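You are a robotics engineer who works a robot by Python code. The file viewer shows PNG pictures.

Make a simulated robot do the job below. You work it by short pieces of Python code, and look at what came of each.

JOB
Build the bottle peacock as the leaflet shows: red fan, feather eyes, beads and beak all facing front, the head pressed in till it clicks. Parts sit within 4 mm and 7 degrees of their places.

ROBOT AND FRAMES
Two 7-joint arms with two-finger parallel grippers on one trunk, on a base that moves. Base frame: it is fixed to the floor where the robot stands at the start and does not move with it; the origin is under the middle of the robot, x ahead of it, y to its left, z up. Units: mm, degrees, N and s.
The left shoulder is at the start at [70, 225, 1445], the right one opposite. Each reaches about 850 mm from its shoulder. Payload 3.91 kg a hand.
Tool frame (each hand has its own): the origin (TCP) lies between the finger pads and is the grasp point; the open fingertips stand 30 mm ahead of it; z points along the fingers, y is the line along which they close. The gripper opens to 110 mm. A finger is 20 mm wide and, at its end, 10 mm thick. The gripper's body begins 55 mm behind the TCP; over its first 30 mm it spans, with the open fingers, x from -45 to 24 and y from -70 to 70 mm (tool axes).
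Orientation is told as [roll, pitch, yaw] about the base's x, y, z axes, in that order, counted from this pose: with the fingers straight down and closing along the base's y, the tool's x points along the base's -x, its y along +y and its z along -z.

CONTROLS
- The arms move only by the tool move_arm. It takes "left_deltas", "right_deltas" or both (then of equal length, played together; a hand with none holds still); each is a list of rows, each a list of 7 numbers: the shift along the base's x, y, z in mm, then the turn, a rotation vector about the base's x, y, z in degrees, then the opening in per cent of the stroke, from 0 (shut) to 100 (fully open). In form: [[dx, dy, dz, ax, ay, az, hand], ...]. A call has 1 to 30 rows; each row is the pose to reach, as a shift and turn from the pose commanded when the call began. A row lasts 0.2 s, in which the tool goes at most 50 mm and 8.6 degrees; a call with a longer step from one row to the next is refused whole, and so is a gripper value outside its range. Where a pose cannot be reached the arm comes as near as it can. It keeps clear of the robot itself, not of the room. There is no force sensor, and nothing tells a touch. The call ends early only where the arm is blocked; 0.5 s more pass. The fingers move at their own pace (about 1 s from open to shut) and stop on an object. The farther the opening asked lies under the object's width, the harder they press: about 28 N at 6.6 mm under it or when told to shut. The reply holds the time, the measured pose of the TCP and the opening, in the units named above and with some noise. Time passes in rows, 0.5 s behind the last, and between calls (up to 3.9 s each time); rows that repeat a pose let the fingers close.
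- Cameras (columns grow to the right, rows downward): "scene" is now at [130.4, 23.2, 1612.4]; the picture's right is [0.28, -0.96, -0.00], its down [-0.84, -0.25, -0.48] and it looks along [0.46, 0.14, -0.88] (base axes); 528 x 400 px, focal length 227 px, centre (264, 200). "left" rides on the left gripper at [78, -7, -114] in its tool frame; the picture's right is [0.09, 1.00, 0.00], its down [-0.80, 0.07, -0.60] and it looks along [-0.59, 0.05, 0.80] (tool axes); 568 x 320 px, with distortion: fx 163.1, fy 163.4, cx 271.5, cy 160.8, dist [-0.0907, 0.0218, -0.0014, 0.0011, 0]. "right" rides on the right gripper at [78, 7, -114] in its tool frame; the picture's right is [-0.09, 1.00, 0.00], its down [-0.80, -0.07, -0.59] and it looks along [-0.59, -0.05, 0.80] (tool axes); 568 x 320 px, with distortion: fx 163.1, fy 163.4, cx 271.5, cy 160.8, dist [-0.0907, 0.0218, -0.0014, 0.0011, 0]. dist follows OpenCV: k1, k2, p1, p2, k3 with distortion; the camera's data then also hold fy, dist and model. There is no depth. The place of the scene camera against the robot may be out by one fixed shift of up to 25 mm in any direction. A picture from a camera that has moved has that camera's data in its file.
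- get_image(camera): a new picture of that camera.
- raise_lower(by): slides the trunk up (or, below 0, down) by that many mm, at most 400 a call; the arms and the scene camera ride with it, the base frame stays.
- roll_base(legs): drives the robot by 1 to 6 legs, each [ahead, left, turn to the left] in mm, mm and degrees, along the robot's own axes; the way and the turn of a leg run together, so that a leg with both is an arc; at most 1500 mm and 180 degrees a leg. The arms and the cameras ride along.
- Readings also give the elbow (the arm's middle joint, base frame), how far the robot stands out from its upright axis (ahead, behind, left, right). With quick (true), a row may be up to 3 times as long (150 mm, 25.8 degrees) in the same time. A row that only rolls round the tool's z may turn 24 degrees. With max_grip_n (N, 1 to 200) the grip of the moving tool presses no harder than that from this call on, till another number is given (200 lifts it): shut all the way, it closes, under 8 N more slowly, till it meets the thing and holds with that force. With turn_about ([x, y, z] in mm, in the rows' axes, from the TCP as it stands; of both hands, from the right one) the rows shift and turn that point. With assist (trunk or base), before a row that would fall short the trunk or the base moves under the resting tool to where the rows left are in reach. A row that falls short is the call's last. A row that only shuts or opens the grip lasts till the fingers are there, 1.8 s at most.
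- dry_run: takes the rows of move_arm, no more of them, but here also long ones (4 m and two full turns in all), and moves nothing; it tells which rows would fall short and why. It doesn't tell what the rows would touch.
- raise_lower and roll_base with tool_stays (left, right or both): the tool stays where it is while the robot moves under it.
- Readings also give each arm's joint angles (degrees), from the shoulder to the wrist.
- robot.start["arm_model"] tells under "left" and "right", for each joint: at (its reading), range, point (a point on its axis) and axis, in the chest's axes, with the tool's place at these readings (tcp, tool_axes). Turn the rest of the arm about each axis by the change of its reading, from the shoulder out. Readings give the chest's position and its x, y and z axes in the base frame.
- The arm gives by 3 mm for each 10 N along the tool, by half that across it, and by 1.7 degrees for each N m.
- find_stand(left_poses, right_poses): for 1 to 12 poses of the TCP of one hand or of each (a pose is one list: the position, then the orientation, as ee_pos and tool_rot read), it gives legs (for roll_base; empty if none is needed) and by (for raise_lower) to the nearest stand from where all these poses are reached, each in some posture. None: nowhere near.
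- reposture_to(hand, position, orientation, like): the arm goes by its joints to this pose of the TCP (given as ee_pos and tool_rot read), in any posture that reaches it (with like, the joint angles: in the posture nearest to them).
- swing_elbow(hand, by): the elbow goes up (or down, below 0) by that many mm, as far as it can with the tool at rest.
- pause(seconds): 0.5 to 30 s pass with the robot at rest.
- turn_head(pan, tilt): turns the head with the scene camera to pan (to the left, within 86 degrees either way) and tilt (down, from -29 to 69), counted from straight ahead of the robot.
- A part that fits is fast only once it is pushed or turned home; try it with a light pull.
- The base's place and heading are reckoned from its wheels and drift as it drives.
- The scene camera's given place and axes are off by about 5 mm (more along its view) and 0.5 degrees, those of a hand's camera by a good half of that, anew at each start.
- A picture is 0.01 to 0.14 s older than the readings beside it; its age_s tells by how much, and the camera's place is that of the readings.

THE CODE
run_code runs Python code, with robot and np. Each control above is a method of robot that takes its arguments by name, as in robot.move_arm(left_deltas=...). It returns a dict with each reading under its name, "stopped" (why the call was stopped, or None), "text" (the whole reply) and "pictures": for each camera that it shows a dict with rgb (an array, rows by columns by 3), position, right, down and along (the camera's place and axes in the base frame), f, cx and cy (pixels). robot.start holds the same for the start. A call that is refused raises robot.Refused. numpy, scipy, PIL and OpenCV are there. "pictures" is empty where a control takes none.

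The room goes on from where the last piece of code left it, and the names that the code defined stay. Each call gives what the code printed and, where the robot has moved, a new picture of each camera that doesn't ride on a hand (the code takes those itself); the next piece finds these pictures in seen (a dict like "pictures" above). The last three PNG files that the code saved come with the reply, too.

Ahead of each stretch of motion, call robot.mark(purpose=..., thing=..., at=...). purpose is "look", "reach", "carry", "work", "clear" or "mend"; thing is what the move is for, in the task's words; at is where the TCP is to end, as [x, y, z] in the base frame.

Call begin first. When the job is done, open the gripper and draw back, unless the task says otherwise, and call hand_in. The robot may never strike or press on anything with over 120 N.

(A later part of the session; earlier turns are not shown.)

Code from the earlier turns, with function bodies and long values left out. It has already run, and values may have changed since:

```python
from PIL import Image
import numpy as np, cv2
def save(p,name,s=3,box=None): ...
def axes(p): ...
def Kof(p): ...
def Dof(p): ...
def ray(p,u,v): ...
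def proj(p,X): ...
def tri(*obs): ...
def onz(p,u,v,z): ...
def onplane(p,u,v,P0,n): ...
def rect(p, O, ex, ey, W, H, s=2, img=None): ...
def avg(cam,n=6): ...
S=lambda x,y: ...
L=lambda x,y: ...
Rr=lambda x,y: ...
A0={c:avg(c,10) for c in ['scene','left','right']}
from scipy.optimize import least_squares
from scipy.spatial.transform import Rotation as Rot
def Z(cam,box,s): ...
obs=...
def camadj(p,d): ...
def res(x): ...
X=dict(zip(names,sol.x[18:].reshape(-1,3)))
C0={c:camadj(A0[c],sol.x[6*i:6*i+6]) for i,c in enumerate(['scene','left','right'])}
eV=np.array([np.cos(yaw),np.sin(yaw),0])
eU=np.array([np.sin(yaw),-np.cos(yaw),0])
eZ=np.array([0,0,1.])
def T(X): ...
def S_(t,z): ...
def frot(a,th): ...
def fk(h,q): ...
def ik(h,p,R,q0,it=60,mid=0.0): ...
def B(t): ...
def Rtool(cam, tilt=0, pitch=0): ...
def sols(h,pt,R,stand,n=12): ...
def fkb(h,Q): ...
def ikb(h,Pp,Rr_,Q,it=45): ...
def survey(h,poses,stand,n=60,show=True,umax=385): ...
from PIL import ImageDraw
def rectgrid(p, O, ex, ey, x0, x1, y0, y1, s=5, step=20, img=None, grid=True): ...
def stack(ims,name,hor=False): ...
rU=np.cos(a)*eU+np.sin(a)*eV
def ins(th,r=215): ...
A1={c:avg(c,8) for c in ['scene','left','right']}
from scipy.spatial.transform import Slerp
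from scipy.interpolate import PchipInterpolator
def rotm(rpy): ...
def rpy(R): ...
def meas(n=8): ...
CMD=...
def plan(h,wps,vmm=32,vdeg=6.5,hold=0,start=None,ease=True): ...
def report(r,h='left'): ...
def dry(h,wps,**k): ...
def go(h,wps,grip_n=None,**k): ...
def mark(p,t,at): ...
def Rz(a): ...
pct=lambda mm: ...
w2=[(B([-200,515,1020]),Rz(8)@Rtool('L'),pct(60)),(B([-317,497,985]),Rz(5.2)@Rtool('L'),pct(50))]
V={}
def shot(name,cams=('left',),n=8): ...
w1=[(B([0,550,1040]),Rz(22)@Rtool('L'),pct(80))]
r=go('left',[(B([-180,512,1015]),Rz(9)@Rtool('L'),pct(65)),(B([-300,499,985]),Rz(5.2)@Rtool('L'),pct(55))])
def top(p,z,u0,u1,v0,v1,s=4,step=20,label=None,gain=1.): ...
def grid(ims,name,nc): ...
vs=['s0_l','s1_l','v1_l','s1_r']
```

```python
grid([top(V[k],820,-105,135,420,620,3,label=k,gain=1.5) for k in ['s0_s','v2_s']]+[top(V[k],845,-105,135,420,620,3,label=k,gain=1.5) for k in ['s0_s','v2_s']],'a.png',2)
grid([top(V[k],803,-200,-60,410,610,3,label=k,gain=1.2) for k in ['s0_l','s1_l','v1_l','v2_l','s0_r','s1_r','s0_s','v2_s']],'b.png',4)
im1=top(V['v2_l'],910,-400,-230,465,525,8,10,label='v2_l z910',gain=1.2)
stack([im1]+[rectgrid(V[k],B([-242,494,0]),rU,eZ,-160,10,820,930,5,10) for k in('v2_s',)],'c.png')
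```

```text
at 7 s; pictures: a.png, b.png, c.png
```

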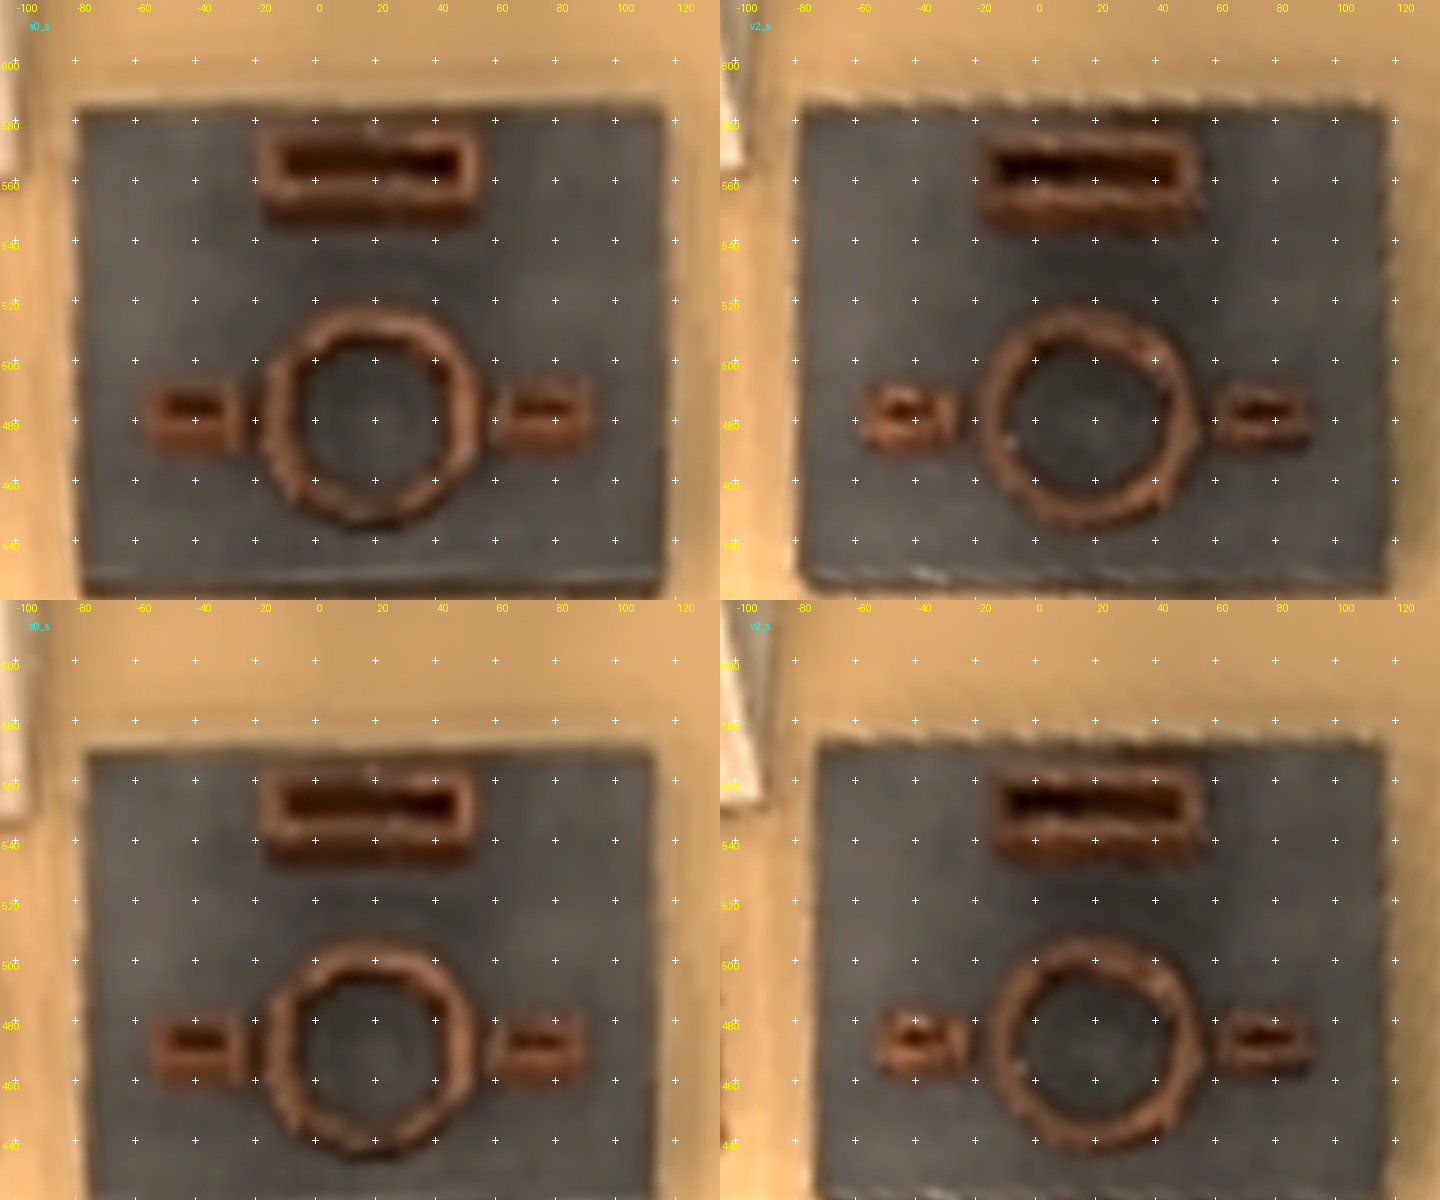

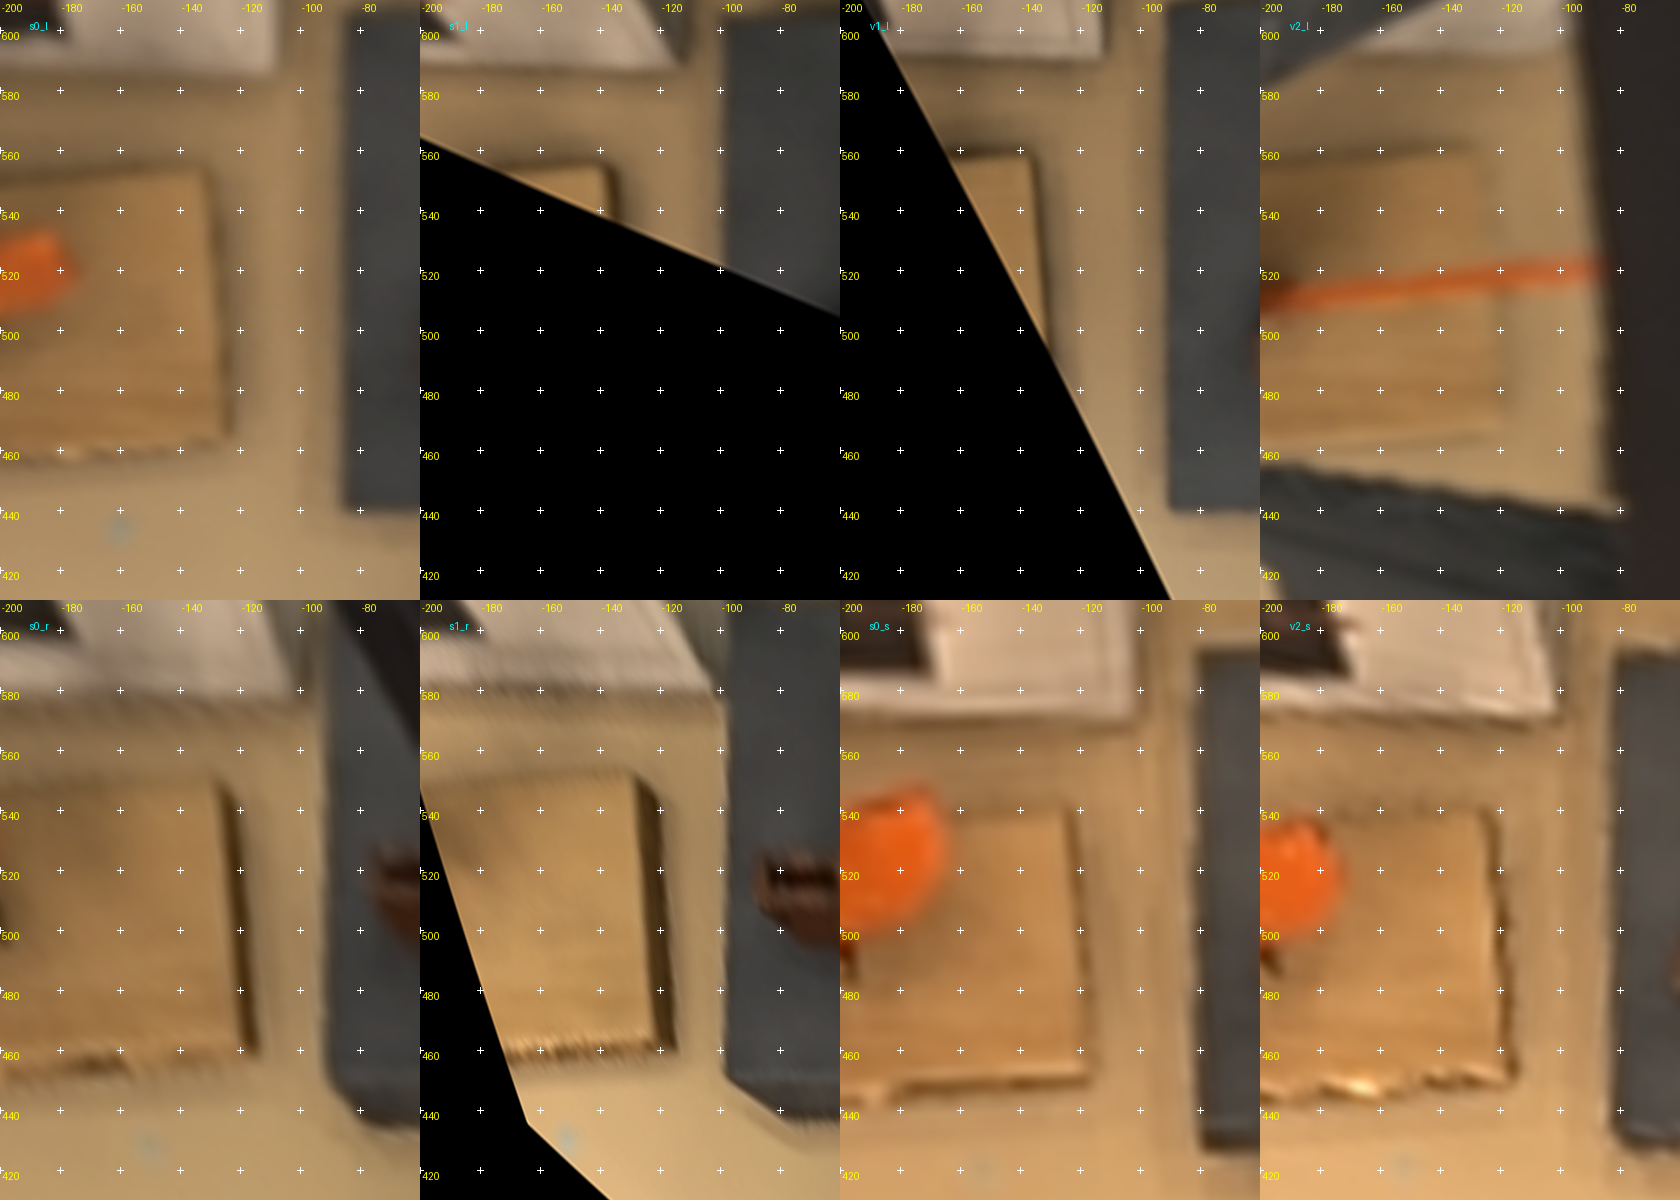

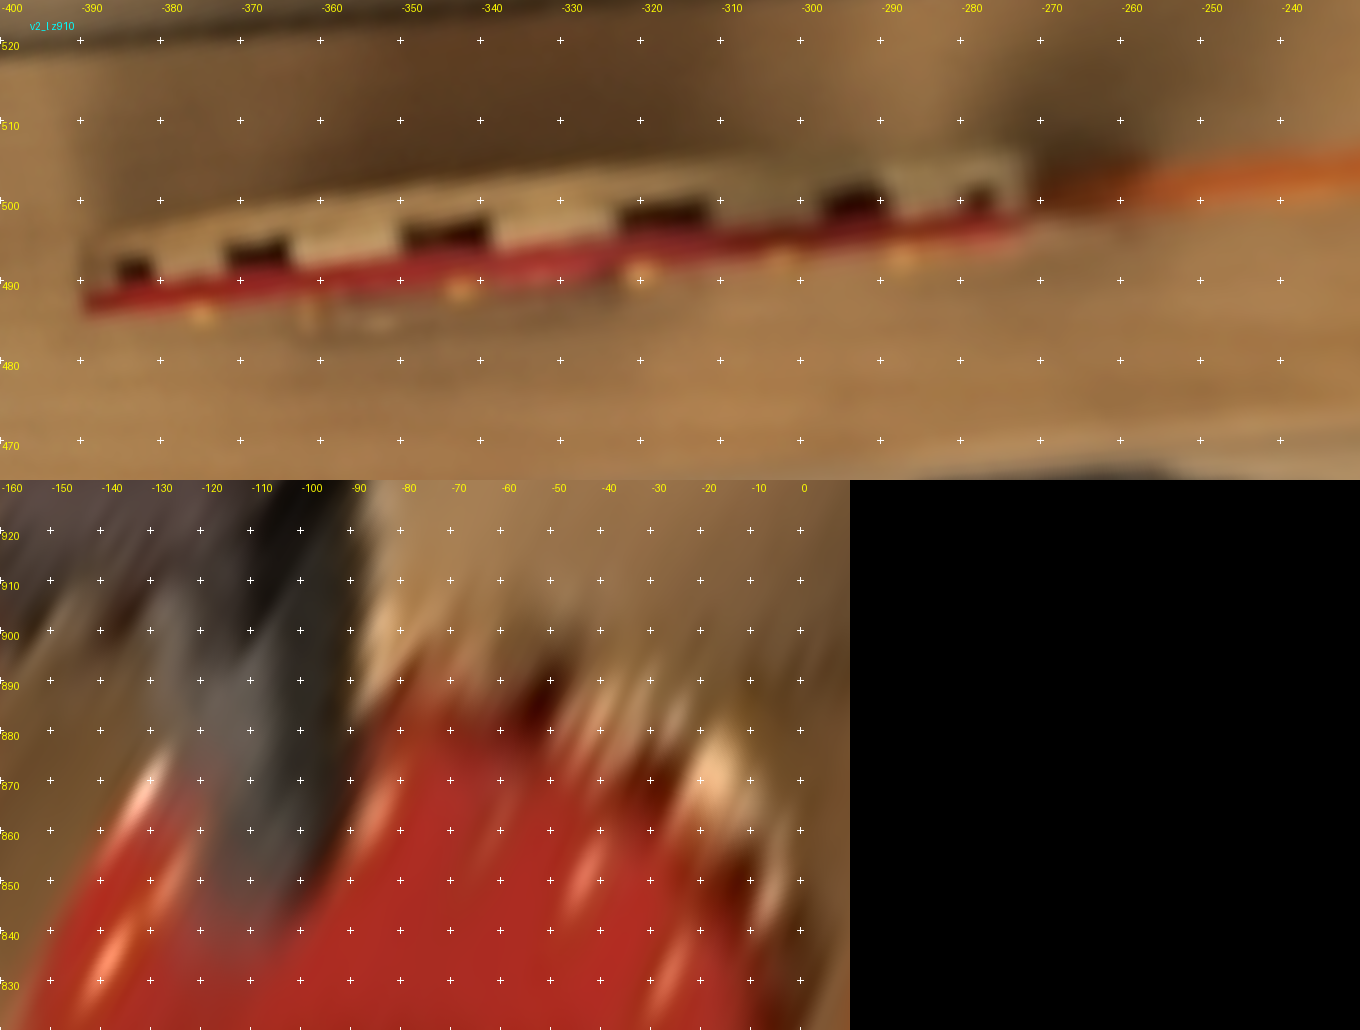

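```python
OB=[]  # (view, name, u, v, sigma)
def addtop(view,z,u0,v1,s,d,sig=.35,p=None):
    for n,(x,y) in d.items():
        uv=proj(p or V[view],B([u0+x/s,v1-y/s,z]));OB.append((view,n,uv[0],uv[1],sig))
addtop('s0_l',820,-105,620,3,dict(bFL=(60,541),bFR=(666,541),bBL=(60,58),bBR=(666,58)))
addtop('s1_l',820,-105,620,3,dict(bBL=(41,54)),.5)
addtop('v1_l',820,-105,620,3,dict(bFL=(45,530),bFR=(655,530),bBL=(45,46),bBR=(655,46)))
addtop('s1_r',820,-105,620,3,dict(bFL=(70,538),bFR=(660,538),bBL=(75,80),bBR=(662,80)))
addtop('s0_l',845,-70,600,4,dict(slotF=(341,130),slotL=(105,445),slotR=(571,443),ring=(335,445)),.25)
addtop('s1_l',845,-70,600,4,dict(slotF=(320,123),slotR=(558,436)),.25)
addtop('v1_l',845,-70,600,4,dict(slotF=(324,110),slotL=(86,423),slotR=(553,424),ring=(318,424)),.25)
addtop('s1_r',845,-70,600,4,dict(slotF=(356,150),slotL=(140,471),slotR=(588,471)),.25)
addtop('s0_s',820,-105,620,3,dict(bBL=(78,105),bBR=(665,102),bFL=(80,575),bFR=(667,572),slotF=(372,163),slotL=(192,406),slotR=(541,409),ring=(369,415)))
addtop('v2_s',820,-105,620,3,dict(bBL=(82,103),bBR=(668,105),bFL=(80,572),bFR=(670,575),slotF=(368,167),slotL=(187,410),slotR=(542,411),ring=(368,415)))
for k,d in {'s0_l':dict(rBR=(205,167),rFR=(228,441),leaf=(275,77),spot=(120,527)),'s1_l':dict(rBR=(183,165),leaf=(270,70)),'v1_l':dict(rBR=(192,154),leaf=(265,59)),'v2_l':dict(rBR=(218,147),rFR=(243,428)),
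 's0_r':dict(rBR=(218,176),rFR=(243,450),leaf=(295,103),spot=(150,545)),'s1_r':dict(rBR=(212,172),rFR=(237,445),spot=(148,538),leaf=(300,98)),'s0_s':dict(rBR=(226,207),rFR=(250,470),leaf=(297,118),spot=(140,566)),'v2_s':dict(rBR=(224,206),rFR=(250,468),leaf=(300,115),spot=(146,564))}.items(): addtop(k,803,-200,610,3,d,.45)
for n in ['leafBL','leafTL','wingRtip','bottle','yel','pur2','gr2','gr1','frFL','rFL']:
    for c,u,v in obs[n]: OB.append(('s0_'+c[0],n,u,v,.7))
def addraw(view,box,s,d,sig=.5):
    for n,(x,y) in d.items(): OB.append((view,n,box[0]+(x+.5)/s-.5,box[1]+(y+.5)/s-.5,sig))
addraw('v2_s',(0,0),3,dict(leafTL=(76,527),leafTR=(502,466),gr1=(844,561),gr2=(888,553),pur2=(931,546),yel=(975,537),bottle=(855,733),frFL=(842,702)),.6)
addraw('s1_l',(0,0),2.5,dict(leafTR=(1173,370),gr1=(580,326),frFL=(566,142)),.6)
SAME=[['bFL','bFR','bBL','bBR'],['slotL','slotR'],['rBR','rFR','rFL'],['gr1','gr2','pur2','yel'],['leafTL','leafTR']]
CAL=np.zeros(21);PV={}
def corr(view,cal=None,pv=None,p=None):
    cal=CAL if cal is None else cal;p=p or V[view];i='lrs'.index(view[-1]);d=cal[6*i:6*i+6]
    pv=PV.get(view,np.zeros(6)) if pv is None else pv;d=d+pv
    Ax=axes(p);q=dict(p);pos=p['position']+Ax.T@d[:3];An=Rot.from_rotvec(np.radians(d[3:])).as_matrix()@Ax
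    u_,s_,vt=np.linalg.svd(An);An=u_@vt
    if view.startswith('s0'):
        Rr_=Rz(cal[20]);pos=Rr_@pos+np.array([cal[18],cal[19],0]);An=An@Rr_.T
    q['position']=pos;q['right'],q['down'],q['along']=An;return q
EXTRA=[]
def BA(verbose=True):
    global CAL,PV,X
    nm=sorted({o[1] for o in OB});vw=sorted({o[0] for o in OB})
    nm=[n for n in nm if sum(o[1]==n for o in OB)>1];ob=[o for o in OB if o[1] in nm]
    X0=np.array([tri(*[(corr(o[0]),o[2],o[3]) for o in ob if o[1]==n])[0] for n in nm])
    grp={k:(np.array([nm.index(o[1]) for o in ob if o[0]==k],int),np.array([o[2:4] for o in ob if o[0]==k]).reshape(-1,2),np.array([o[4] for o in ob if o[0]==k])) for k in vw}
    sc=np.array([1.8]*3+[.25]*3+[1.8]*3+[.25]*3+[15]*3+[.5]*3+[4,4,.4]);sv=np.array([.3]*3+[.06]*3)
    def f(x):
        cal=x[:21];pv=x[21:21+6*len(vw)].reshape(-1,6);Xs=x[21+6*len(vw):].reshape(-1,3);r=[]
        for j,k in enumerate(vw):
            idx,uv,sg=grp[k];r.append(((proj(corr(k,cal,pv[j]),Xs[idx])-uv)/sg[:,None]).ravel())
        r.append(cal/sc);r.append((pv/sv).ravel())
        for g in SAME:
            z=Xs[[nm.index(n) for n in g if n in nm],2];r.append((z-z.mean())/.2)
        for e in EXTRA: r.append(e(cal,dict(zip(nm,Xs))))
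        return np.concatenate(r)
    s=least_squares(f,np.r_[CAL,np.zeros(6*len(vw)),X0.ravel()],loss='soft_l1',f_scale=1.5)
    CAL=s.x[:21];PV=dict(zip(vw,s.x[21:21+6*len(vw)].reshape(-1,6)));X=dict(zip(nm,s.x[21+6*len(vw):].reshape(-1,3)))
    sd=np.sqrt(np.diag(np.linalg.inv(s.jac.T@s.jac)));SD=dict(zip(nm,sd[21+6*len(vw):].reshape(-1,3)))
    print('cal',CAL[:18].reshape(3,6),CAL[18:],'\nsd',sd[:18].reshape(3,6),'rms',np.sqrt(np.mean(s.fun**2)))
    if verbose:
        for n in nm: print(n,T(X[n]),SD[n])
    for o in ob:
        e=proj(corr(o[0]),X[o[1]])-o[2:4]
        if np.linalg.norm(e)>2.3*o[4]: print('  resid',o[0],o[1],e)
BA()
```

```text
cal [[ -1.15  -0.35   5.99   0.13  -0.05  -0.07]
 [ -0.21   1.59  -1.84   0.3   -0.23  -0.38]
 [ -3.14 -18.89  -5.53   0.14   0.12   0.01]] [ 1.02  3.13 -0.17] 
sd [[1.23 1.44 2.44 0.18 0.15 0.15]
 [1.54 1.78 2.06 0.2  0.18 0.19]
 [3.94 4.81 3.49 0.32 0.27 0.17]] rms 0.5544123184412879
bBL [-85.33 604.26 821.38] [1.12 1.19 2.6 ]
bBR [113.92 603.82 821.39] [1.35 1.17 2.59]
bFL [-85.41 446.03 821.42] [1.33 1.31 2.58]
bFR [113.74 445.63 821.42] [1.43 1.29 2.58]
bottle [202.31 419.53 945.9 ] [1.78 2.18 3.52]
frFL [215.92 502.48 800.04] [1.94 2.17 5.15]
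gr1 [244.3  626.91 936.67] [1.96 1.76 3.42]
gr2 [298.8  624.65 936.68] [2.51 2.22 3.42]
leaf [-107.58  590.47  801.52] [1.19 1.31 3.  ]
leafBL [-525.9   603.25  805.77] [2.56 8.37 8.51]
leafTL [-516.96  751.83 1065.83] [2.79 5.36 3.79]
leafTR [-103.22  740.5  1065.84] [2.44 3.07 3.79]
pur2 [353.38 624.02 936.69] [2.64 2.51 3.42]
rBR [-130.84  558.41  807.62] [1.16 1.19 2.66]
rFL [-499.28  438.54  807.59] [2.   2.66 2.67]
rFR [-122.95  468.1   807.55] [1.31 1.31 2.65]
ring [ 14.16 494.76 836.12] [1.27 1.23 3.27]
slotF [ 14.02 572.53 844.35] [1.13 1.06 2.62]
slotL [-44.59 495.01 840.02] [1.2  1.18 2.49]
slotR [ 71.87 494.68 840.06] [1.27 1.13 2.49]
spot [-160.69  440.5   799.83] [1.38 1.66 2.85]
wingRtip [-154.74  513.37  910.  ] [1.65 1.99 3.25]
yel [407.79 624.06 936.68] [2.74 2.73 3.42]
at 7 s; pictures: none, as the robot has not moved
```

```python
# nominal camera-in-tool from the text (rounded) -> refine by averaging readings
READ={'s0':([485.1,178.6,1136.5],[0,0,.1]),'s1':([609.7,13.2,1137.0],[0,.2,-15.0])}
print(r['left_ee_pos'],r['left_tool_rot'])
READ['v2']=(r['left_ee_pos'],r['left_tool_rot'])
ts=[];Rs=[]
for k,(p,e) in READ.items():
    R=rotm(e);ts.append(R.T@(V[k+'_l']['position']-p));Rs.append(axes(V[k+'_l'])@R)
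print(np.array(ts));
CT=np.mean(ts,0);CA=Rot.from_matrix(Rs).mean().as_matrix();print(CT,CA*100,[np.degrees(Rot.from_matrix(a@CA.T).as_rotvec()) for a in Rs])
def toolcam(view,cal=None):
    p=dict(V[view]);p['position']=CT;p['right'],p['down'],p['along']=CA
    return corr('x_l',cal,np.zeros(6),p)
def crop(p,box,s,lines=(),gain=1.,pts=(),gamma=1.):
    im=Image.fromarray(np.clip(255*(p['rgb']*gain/255)**gamma,0,255).astype(np.uint8)).crop(box);im=im.resize((int(im.width*s),int(im.height*s)),Image.BICUBIC);d=ImageDraw.Draw(im)
    f=lambda X_:(proj(p,X_)-box[:2]+.5)*s-.5
    for L_,col in lines: d.line([tuple(x) for x in f(np.array(L_))],fill=col,width=1)
    for X_,col in pts:
        x,y=f(np.array(X_));d.line([x-4,y,x+4,y],fill=col);d.line([x,y-4,x,y+4],fill=col)
    return im
ims=[]
for k,g in(('s0_l',110),('v1_l',79.6),('v2_l',54.8)):
    L_=[]
    for sg in(-1,1):
        y=sg*g/2;L_+=[([[10,y,-30],[10,y,30],[-10,y,30],[-10,y,-30]],(255,0,0)),([[10,y,30],[10,y+sg*10,30],[10,y+sg*10,-30]],(0,255,0))]
    ims.append(crop(toolcam(k),(170,115,380,175),7,L_,1.6))
stack(ims,'a.png')
```

```text
[409.0, 412.4, 984.1] [-0.2, 0.2, -70.3]
[[  79.31   -7.76 -113.6 ]
 [  78.22   -7.08 -114.03]
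 [  78.37   -4.88 -114.81]]
[  78.64   -6.57 -114.15] [[  8.66  99.62   0.12]
 [-80.09   7.03 -59.47]
 [-59.25   5.05  80.4 ]] [array([-0.15,  0.09,  0.  ]), array([ 0.03, -0.02,  0.14]), array([ 0.12, -0.07, -0.14])]
at 7 s; pictures: a.png
```

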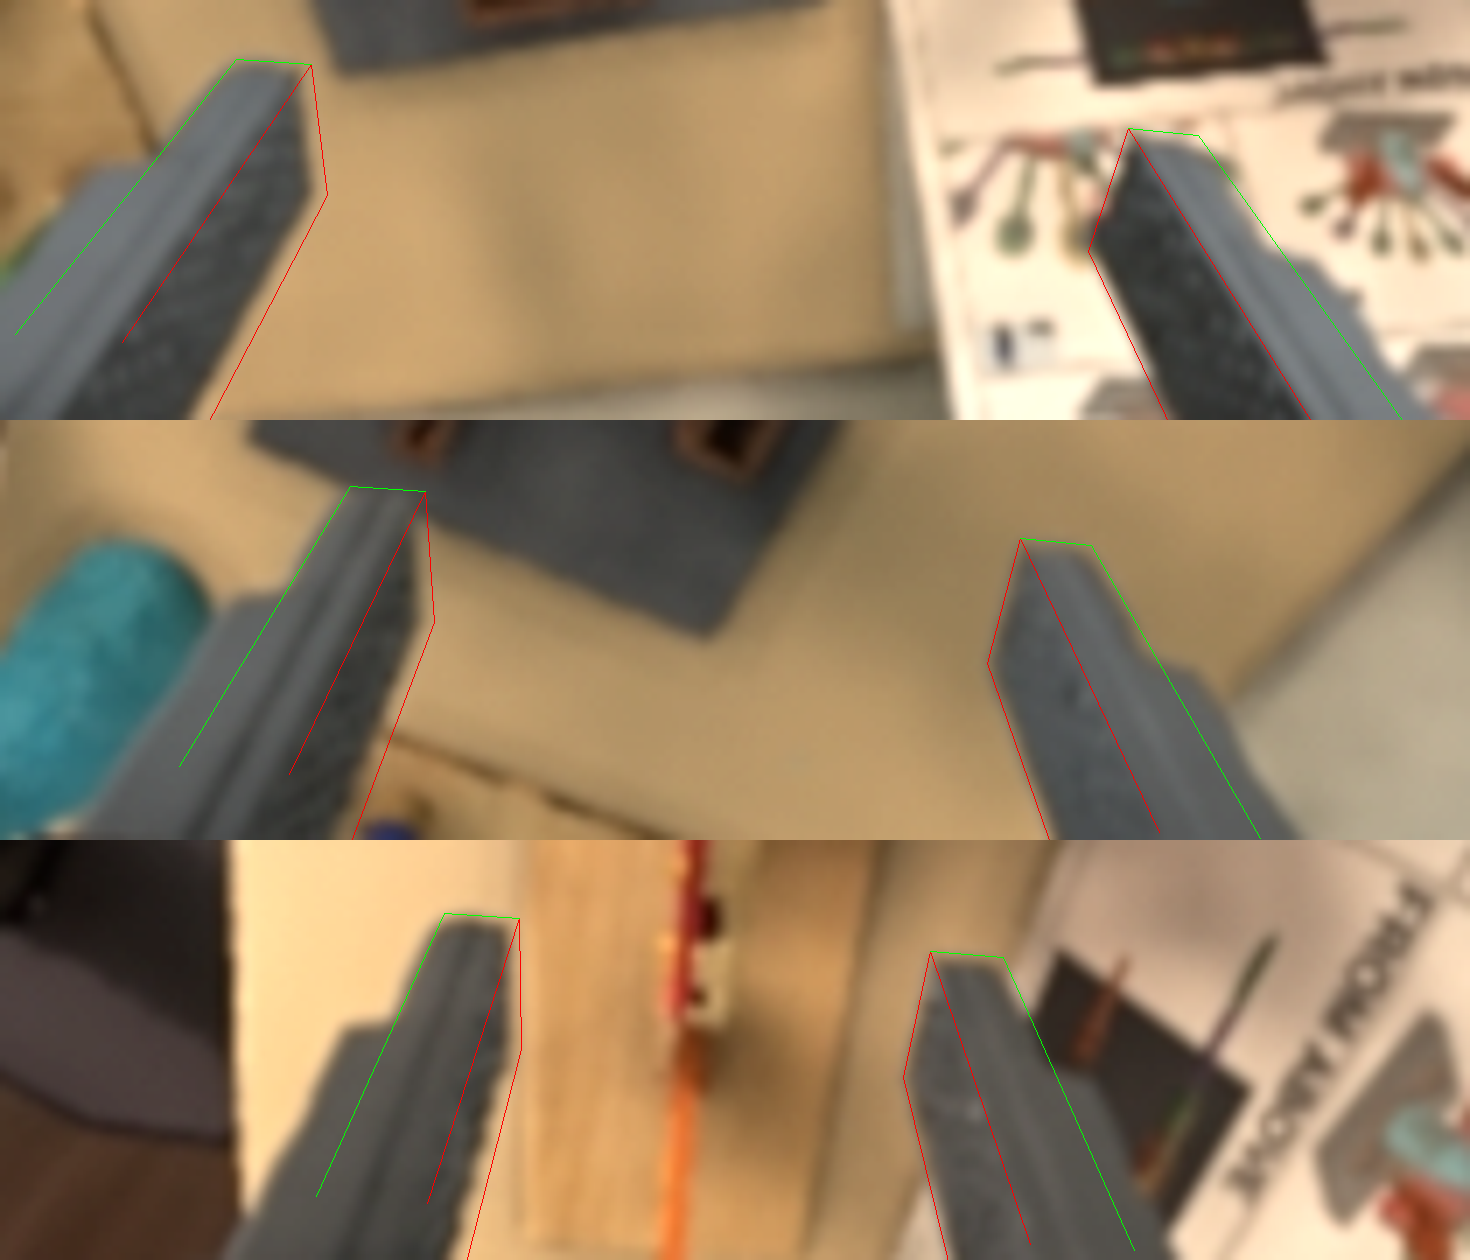

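```python
CM={'s1':(np.array([609.7,13.2,1137.0]),rotm([0,.2,-15.0])),'v1':(w1[0][0],w1[0][1]),'v2':(CMD['left'][0],CMD['left'][1])}
for k,(p,R) in CM.items():
    print(k,R.T@(V[k+'_l']['position']-p),np.degrees(Rot.from_matrix((axes(V[k+'_l'])@R)@CA.T).as_rotvec()))
print(robot.start['text'][:10], robot.start['pictures'].keys())
# exact mount guess
for k in('s0_l','s1_l','v1_l','v2_l'): print(V[k]['position'],V[k]['right'][2],V[k]['down'][2],V[k]['along'][2])
print('%.4f %.4f %.4f'%tuple(V['v2_l']['along']))
```

```text
s1 [  78.22   -7.08 -114.03] [ 0.03 -0.02  0.14]
v1 [  80.16   -7.05 -114.4 ] [ 0.21 -0.03  0.01]
v2 [  78.44   -6.84 -114.2 ] [-0.09 -0.16  0.29]
time: 0.0
 dict_keys(['scene', 'right', 'left'])
[ 405.8  170.7 1250.1] -0.0025999999999999994 0.5926 -0.8055000000000001
[ 532.7   26.5 1251.3] -0.002 0.5922999999999999 -0.8057
[ 480.5  194.6 1154.4] -0.0008999999999999999 0.5977 -0.8017000000000001
[ 378.5  484.3 1099.2] -0.002 0.5934 -0.8049999999999999
0.2455 -0.5401 -0.8050
at 7 s; pictures: none, as the robot has not moved
```

```python
CT=np.array([78.3,-7.0,-114.1]);CA=Rot.from_matrix(Rs[:2]+[axes(V['v2_l'])@CMD['left'][1],axes(V['v1_l'])@w1[0][1]]).mean().as_matrix()
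def toolpose(view):
    p=V[view] if isinstance(view,str) else view
    R=Rot.from_matrix(axes(p).T@CA).as_matrix();return p['position']-R@CT,R
import inspect
src=None
FO=[]
def fo_top(view,z,u0,v1,s,d,sig=.3,p=None):
    for n,(x,y) in d.items(): FO.append((view,n,*proj(p or V[view],B([u0+x/s,v1-y/s,z])),sig))
fo_top('v2_l',910,-400,525,8,{('h',-60):(134,270),('h',-40):(257,254),('h',-20):(446,236),('h',0):(664,214),('h',20):(854,202),('h',40):(980,198)})
fo_top('v2_l',910,-400,525,8,{('s',-60):(202,315),('s',-20):(460,290),('s',0):(641,272),('s',20):(782,260),('s',40):(902,258)},.6)
O=B([-242,494,0])
for view,p,oy,d in(('s0_r',C0['right'],540,{('s',0):(670,684),('s',20):(748,700),('s',40):(819,738),('s',60):(863,803),('c',1):(944,919),('c',-1):(398,917)}),('s0_s',C0['scene'],0,{('s',-60):(467,260),('s',-40):(514,202),('s',-20):(587,160),('s',0):(660,157),('s',20):(738,166),('s',40):(804,203),('s',60):(866,265)})):
    for n,(x,y) in d.items(): FO.append((view,n,*proj(p,O+(-260+x/3.6)*rU+(940-(y-oy)/3.6)*eZ),.4))
def fanframe(x):
    R=Rz(x[3])@frot(eU,np.radians(x[4]))@frot(eV,np.radians(x[5]))@np.array([eU,eV,eZ]).T;return B(x[:3]),R
def fanpt(n,g):
    R_,rs,so,th=g;k,a=n
    if k=='h': return np.array([R_*np.sin(np.radians(a)),0,R_*np.cos(np.radians(a))])
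    if k=='s': return np.array([rs*np.sin(np.radians(a)),-so,rs*np.cos(np.radians(a))])
    if k=='c': return np.array([a*R_,-th,0])
def fitfan(FO,x0):
    def f(x):
        c,R=fanframe(x);r=[(proj(corr(o[0]),c+R@fanpt(o[1],x[6:]))-o[2:4])/o[4] for o in FO]
        return np.r_[np.ravel(r),x[4]/1.5,x[5]/.5,(x[9]-5)/.5,(x[8]-6)/1]
    s=least_squares(f,x0,loss='soft_l1');print(s.x,'\nsd',np.sqrt(np.diag(np.linalg.inv(s.jac.T@s.jac))),'rms',np.sqrt(np.mean(s.fun**2)));return s.x
FAN0=fitfan(FO,[-317,499,837,5.2,0,0,75,63,6,5])
p,R=toolpose('v2_l');print(T(p),rpy(R))
```

```text
[-316.13  498.    837.93    4.9     0.57    0.28   74.53   63.83    6.2     4.73] 
sd [0.27 0.7  0.34 0.29 0.6  0.21 0.26 0.41 0.4  0.53] rms 1.0894109231450197
[-300.4   499.41  984.97] [ -0.01   0.09 -70.48]
at 7 s; pictures: none, as the robot has not moved
```

```python
Rf=Rz(4.9)@Rtool('L');pf=B([-316.1,498.0,888])
mark('reach','red fan',pf)
r=go('left',[(pf+[0,0,55],Rf,pct(40)),(pf,Rf,pct(30),22)]);shot('v3',('left','scene'))
p,R=toolpose('v3_l');print(T(p),rpy(R))
def fanlines(c,R,g=(74.5,63.8,6.2,5)):
    L_=[];a=np.radians(np.linspace(-90,90,37))
    for y in(-g[3],g[3]): L_.append(([c+R@np.array([g[0]*np.sin(t),y,g[0]*np.cos(t)]) for t in a],(0,255,255)))
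    for th in range(-60,61,20):
        t=np.radians(th);e=np.array([np.sin(t),0,np.cos(t)]);w=np.array([np.cos(t),0,-np.sin(t)]);y=np.array([0,1.,0])
        L_.append(([c+R@(g[0]*e+a_*5*w+b_*2.2*y) for a_,b_ in((-1,-1),(1,-1),(1,1),(-1,1),(-1,-1))],(0,255,0)))
    return L_
c,R=fanframe(FAN0)
stack([crop(corr('v3_l'),(220,0,330,200),6,[],1.3),crop(corr('v3_l'),(220,0,330,200),6,fanlines(c,R),1.3)],'a.png',True)
```

```text
left stopped None uvz [-316.76  496.63  888.  ] err [-0.66 -1.37  0.  ] rot err [ 0.03 -0.3  -0.  ] gap 34.7 
  q [67.0, 88.7, -137.7, 92.5, -19.0, -2.7, 36.0] elbow [-363.66  411.7  1424.9 ] chest z 1445.8 t 8.7
[-317.36  495.17  888.38] [  0.17  -0.33 -71.  ]
at 9 s; pictures: scene, a.png
```

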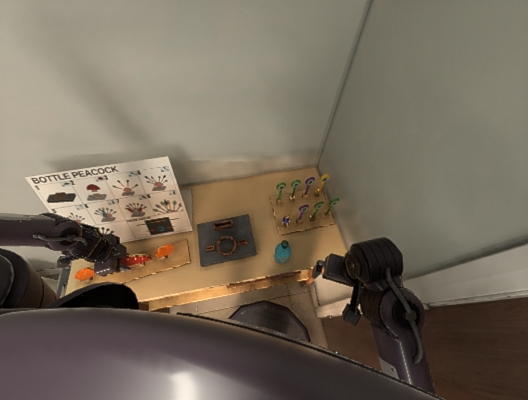

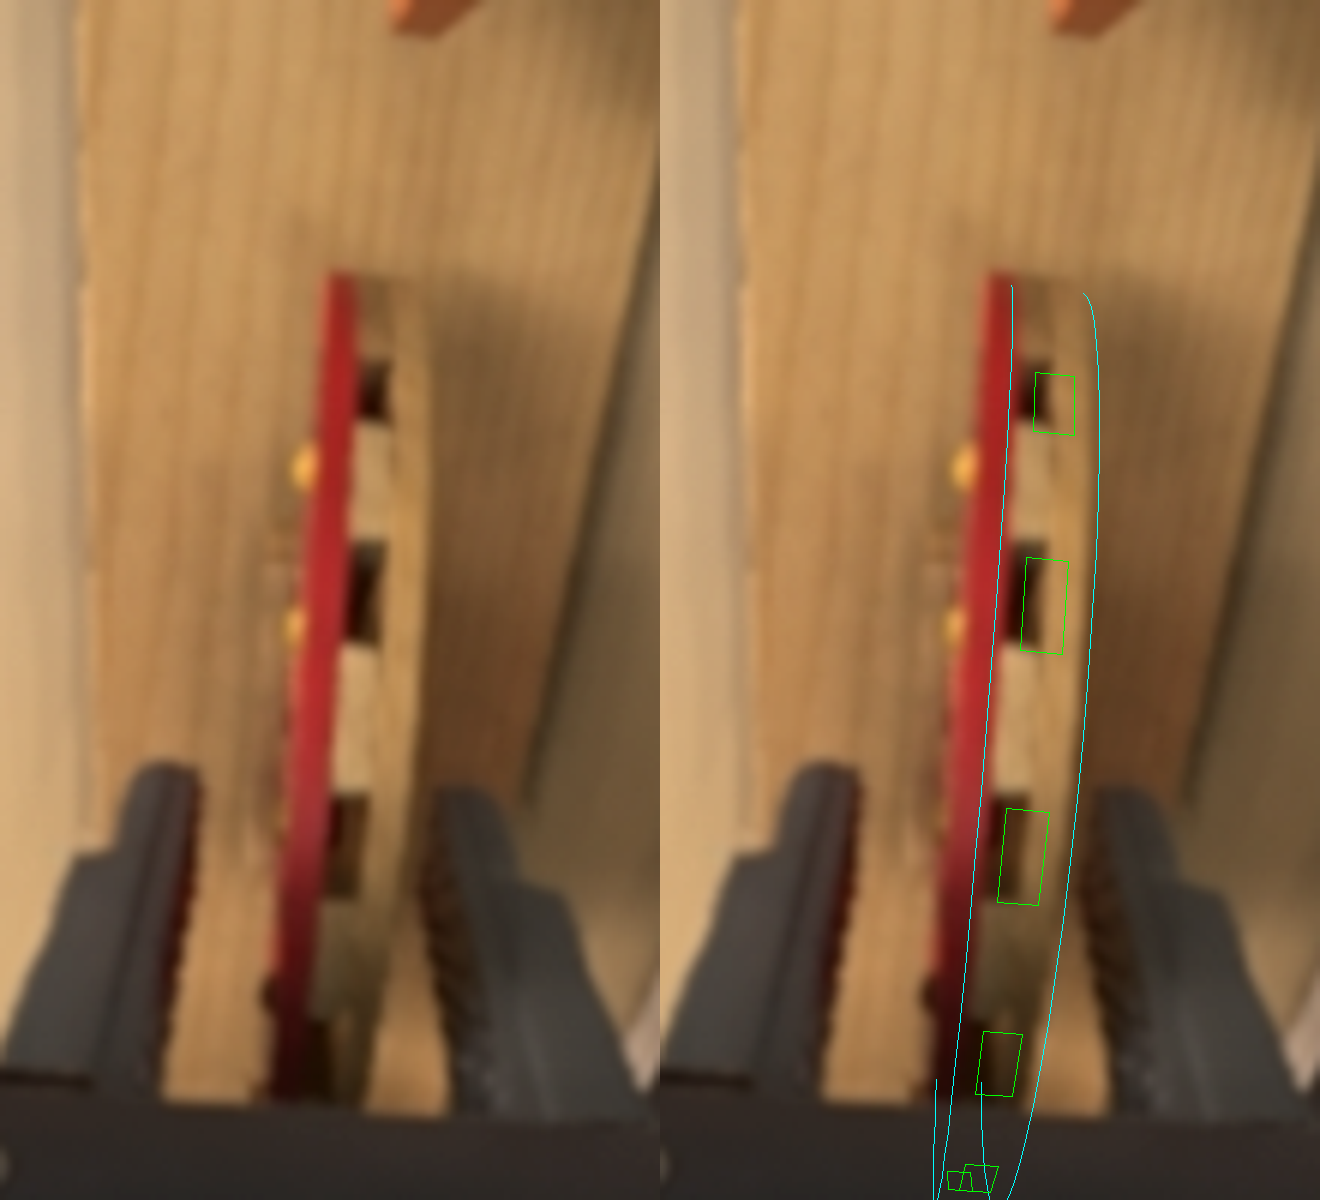

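```python
shot('v3b');p,R=toolpose('v3b_l');print(T(p),rpy(R))
for i in range(3):
    q=robot.get_image(camera='left');pp=q['pictures']['left'];p,R=toolpose(pp);print(T(p),rpy(R),pp['age_s'],q['text'])
c,R=fanframe(FAN0)
stack([crop(corr('v3b_l'),(220,0,330,200),6,[],1.3),crop(corr('v3b_l'),(220,0,330,200),6,fanlines(c,R),1.3)],'a.png',True)
```

```text
[-317.36  495.17  888.38] [  0.17  -0.33 -71.  ]
[-317.36  495.17  888.38] [  0.17  -0.33 -71.  ] 0.034 taken
[-317.36  495.17  888.38] [  0.17  -0.33 -71.  ] 0.034 taken
[-317.36  495.17  888.38] [  0.17  -0.33 -71.  ] 0.034 taken
at 9 s; pictures: a.png
```

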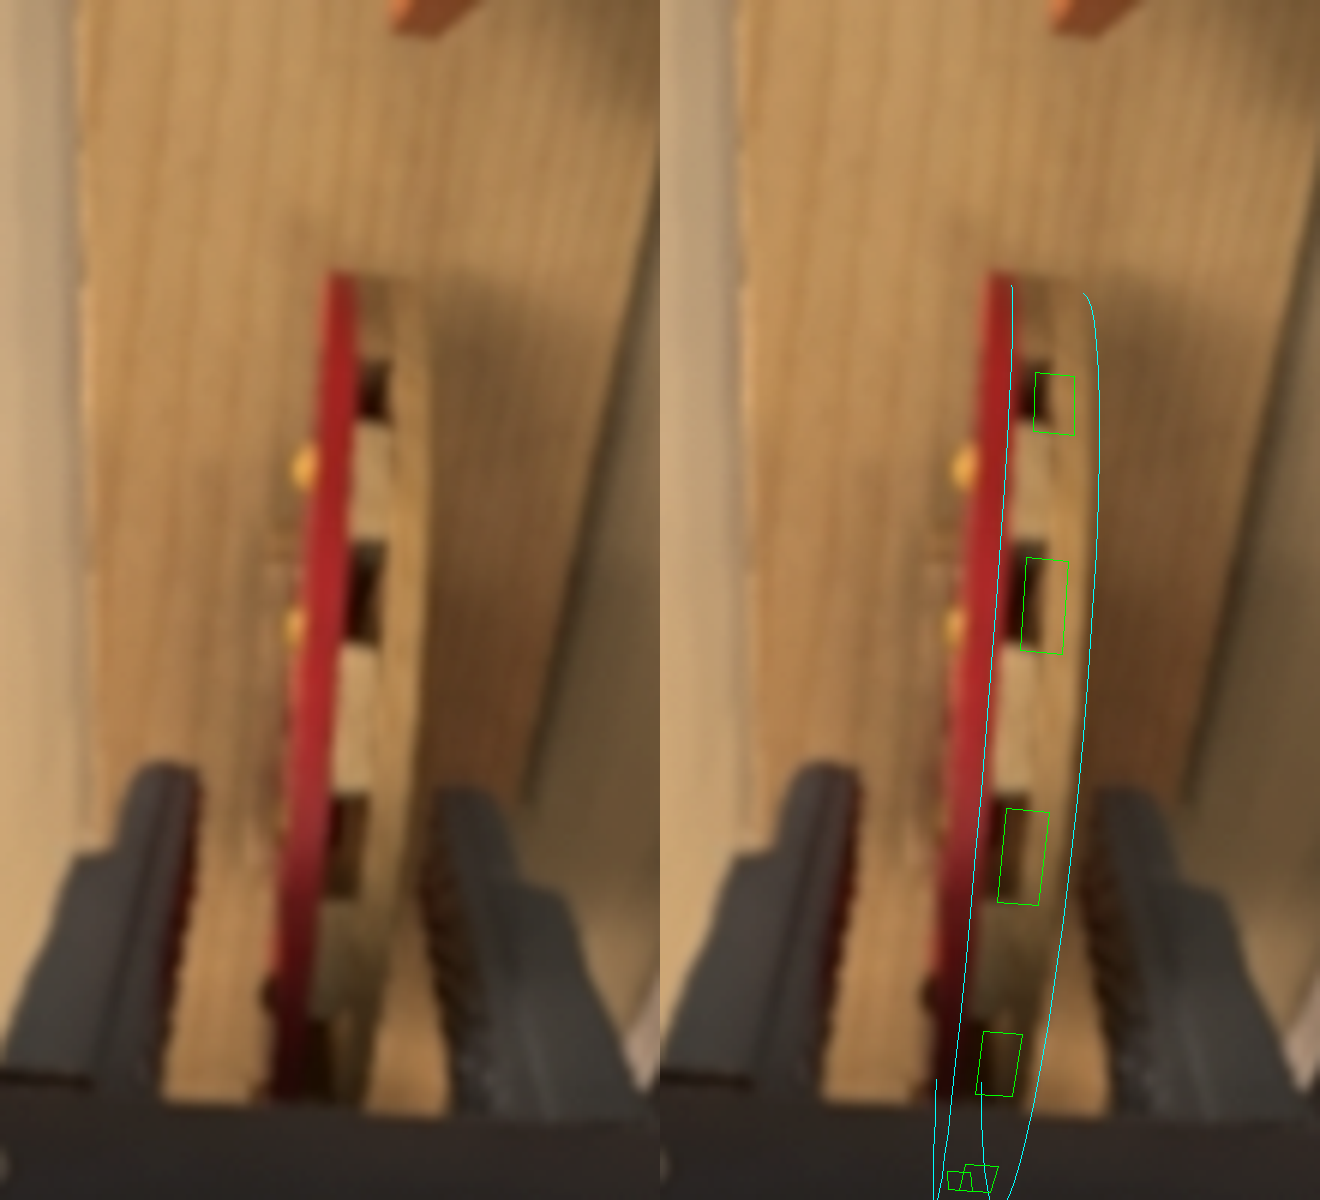

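```python
rr=robot.dry_run(left_deltas=[[0,0,0,0,0,0,30]]);print({k:v for k,v in rr.items() if k!='pictures'})
def px(box,s,x,y): return box[0]+(x+.5)/s-.5,box[1]+(y+.5)/s-.5
tc=toolcam('v3_l')
o3={('h',-60):(373,392),('h',-40):(363,592),('h',-20):(346,846),('s',-60):(303,468),('s',-40):(295,628)}
# fan frame in tool: fan x = -tool x, fan y = tool y, fan z = -tool z
def fan_in_tool(x): return x[:3],Rot.from_rotvec(np.radians(x[3:6])).as_matrix()@np.diag([-1.,1,-1])
def fit_tool(tc,o,box,s,x0=(0,0,50,0,0,0),pr=(3,3,1.5,1,.5,1)):
    def f(x):
        c,R=fan_in_tool(x);return np.r_[np.ravel([(proj(tc,c+R@fanpt(n,FAN0[6:]))-px(box,s,*xy))/(.3 if n[0]=='h' else .6) for n,xy in o.items()]),(x-x0)/pr]
    so=least_squares(f,x0);print(so.x,np.sqrt(np.diag(np.linalg.inv(so.jac.T@so.jac))),np.sqrt(np.mean(so.fun**2)));return so.x
x=fit_tool(tc,o3,(220,0),6)
L_=fanlines(*fan_in_tool(x),(74.5,63.8,6.2,6))
for sg in(-1,1):
    y=sg*34.7/2;L_+=[([[10,y,-30],[10,y,30],[-10,y,30],[-10,y,-30]],(255,0,0))]
crop(tc,(220,0,330,200),6,L_,1.3).save('a.png')
```

```text
{'stopped': None, 'text': 'every row is in reach', 'every row is in reach': ''}
[-0.8  -0.73 50.09  0.61 -0.12 -0.02] [0.34 0.98 0.77 0.62 0.41 0.57] 0.523600509234999
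at 9 s; pictures: scene, a.png
```

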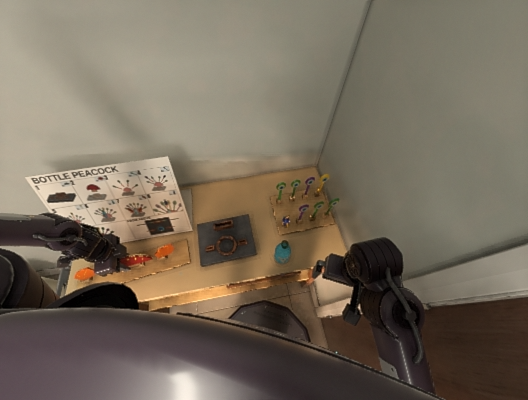

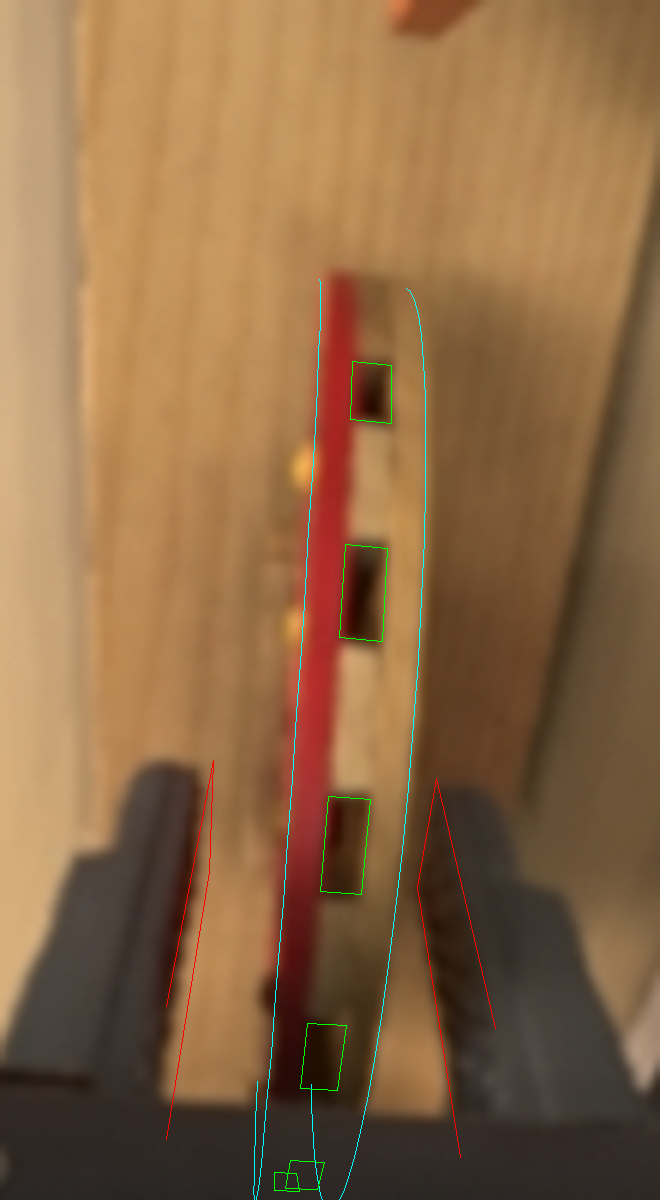

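```python
r=go('left',[(pf,Rf,0)]);shot('v4')
SL=T(X['slotF']);print(SL)
pa=B([SL[0]-.8,SL[1],945])
w=[(pf+[0,0,45],Rf,0,20),(B([-300,505,1000]),Rz(4)@Rtool('L'),0),(B([-170,545,1025]),Rz(2)@Rtool('L'),0),(B([-20,570,1000]),Rtool('L'),0),(pa,Rtool('L'),0,22)]
dry('left',w+[(pa-[0,0,45],Rtool('L'),0)])
stack([crop(corr('v3_l'),(220,0,330,200),6,[],1.3),crop(corr('v4_l'),(220,0,330,200),6,[],1.3)],'a.png',True)
```

```text
left stopped None uvz [-317.68  496.24  889.5 ] err [-1.58 -1.76  1.5 ] rot err [ 0.03 -0.3  -0.  ] gap 11.7 
  q [67.1, 88.9, -137.6, 92.6, -19.3, -2.7, 35.8] elbow [-364.    411.58 1426.3 ] chest z 1445.9 t 9.5
[ 14.02 572.53 844.35]
19 rows: every row is in reach
at 10 s; pictures: scene, a.png
```

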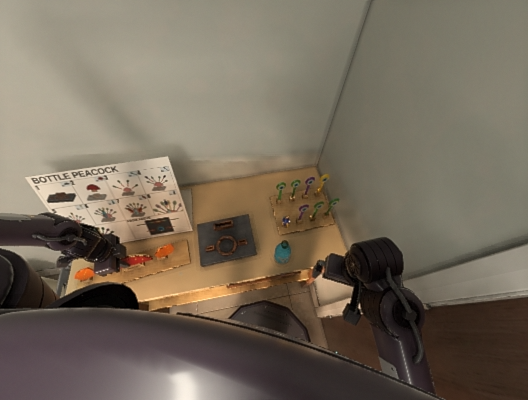

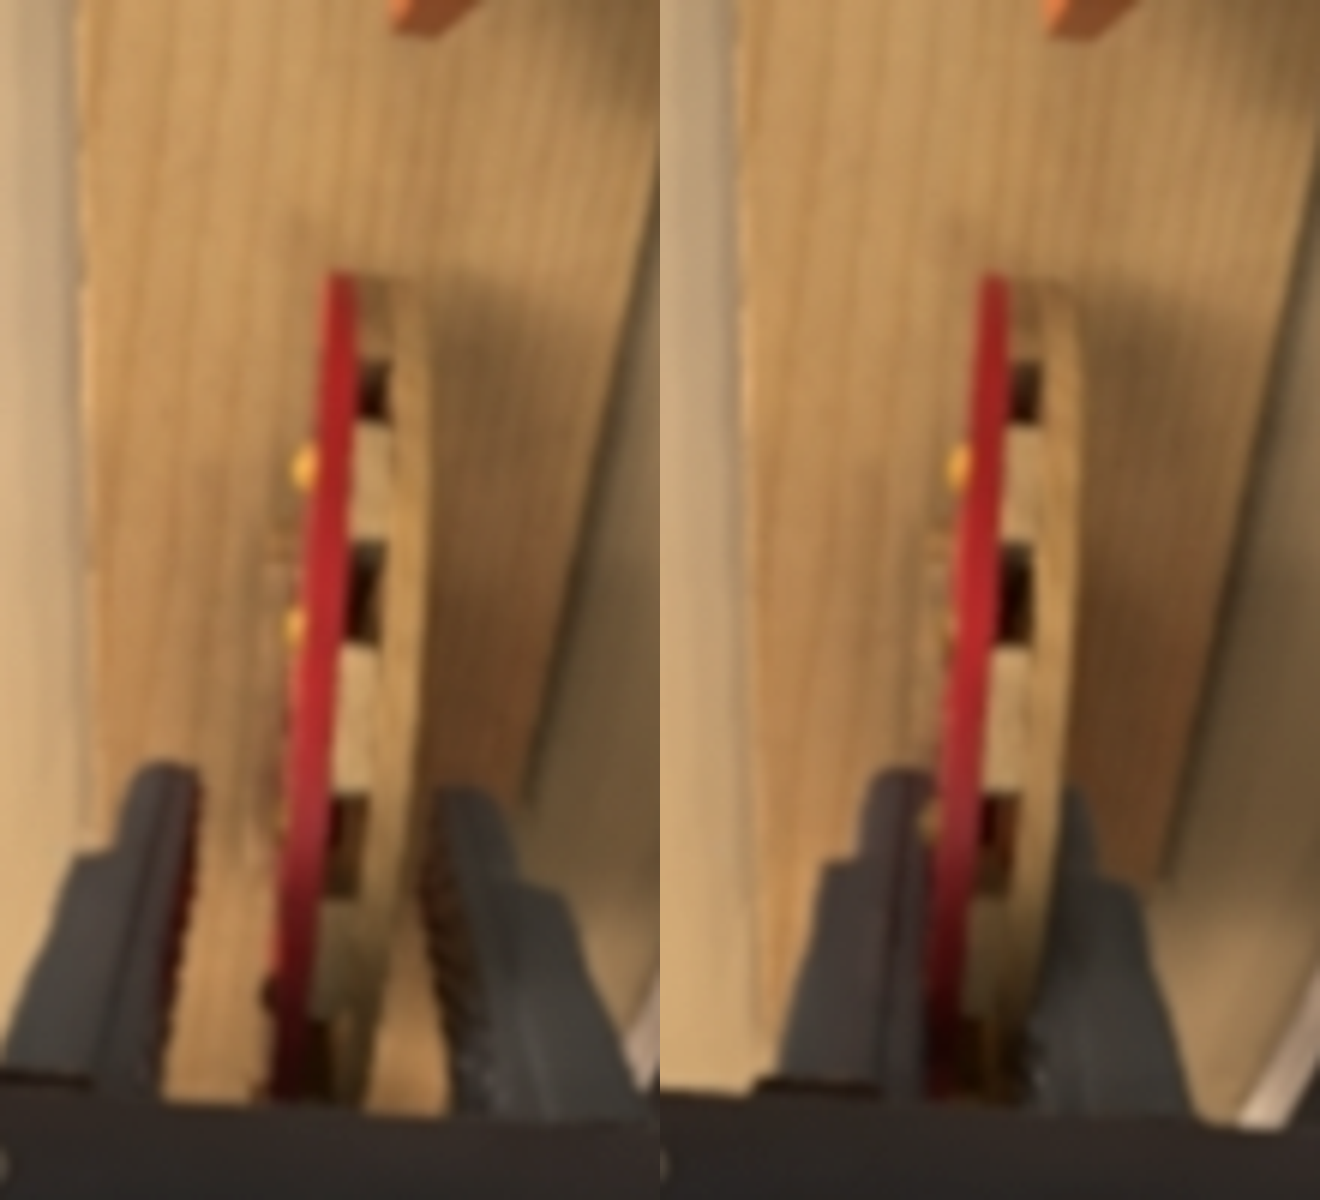

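```python
mark('carry','red fan',pa-[0,0,45])
r=go('left',w);shot('v5',('left','scene','right'))
p,R=toolpose('v5_l');print(T(p),rpy(R))
save(V['v5_l'],'a.png',6,(170,0,380,180));save(V['v5_r'],'b.png',8,(370,40,510,200))
```

```text
left stopped None uvz [ 12.4  570.26 945.7 ] err [-0.82 -2.27  0.7 ] rot err [-0.1 -0.1 -0. ] gap 11.7 
  q [64.8, 54.5, -103.1, 95.2, -57.0, -17.1, 66.5] elbow [-228.5   516.73 1363.4 ] chest z 1448.2 t 13.5
[ 11.92 570.79 945.92] [ -0.07  -0.09 -75.8 ]
at 13 s; pictures: scene, a.png, b.png
```

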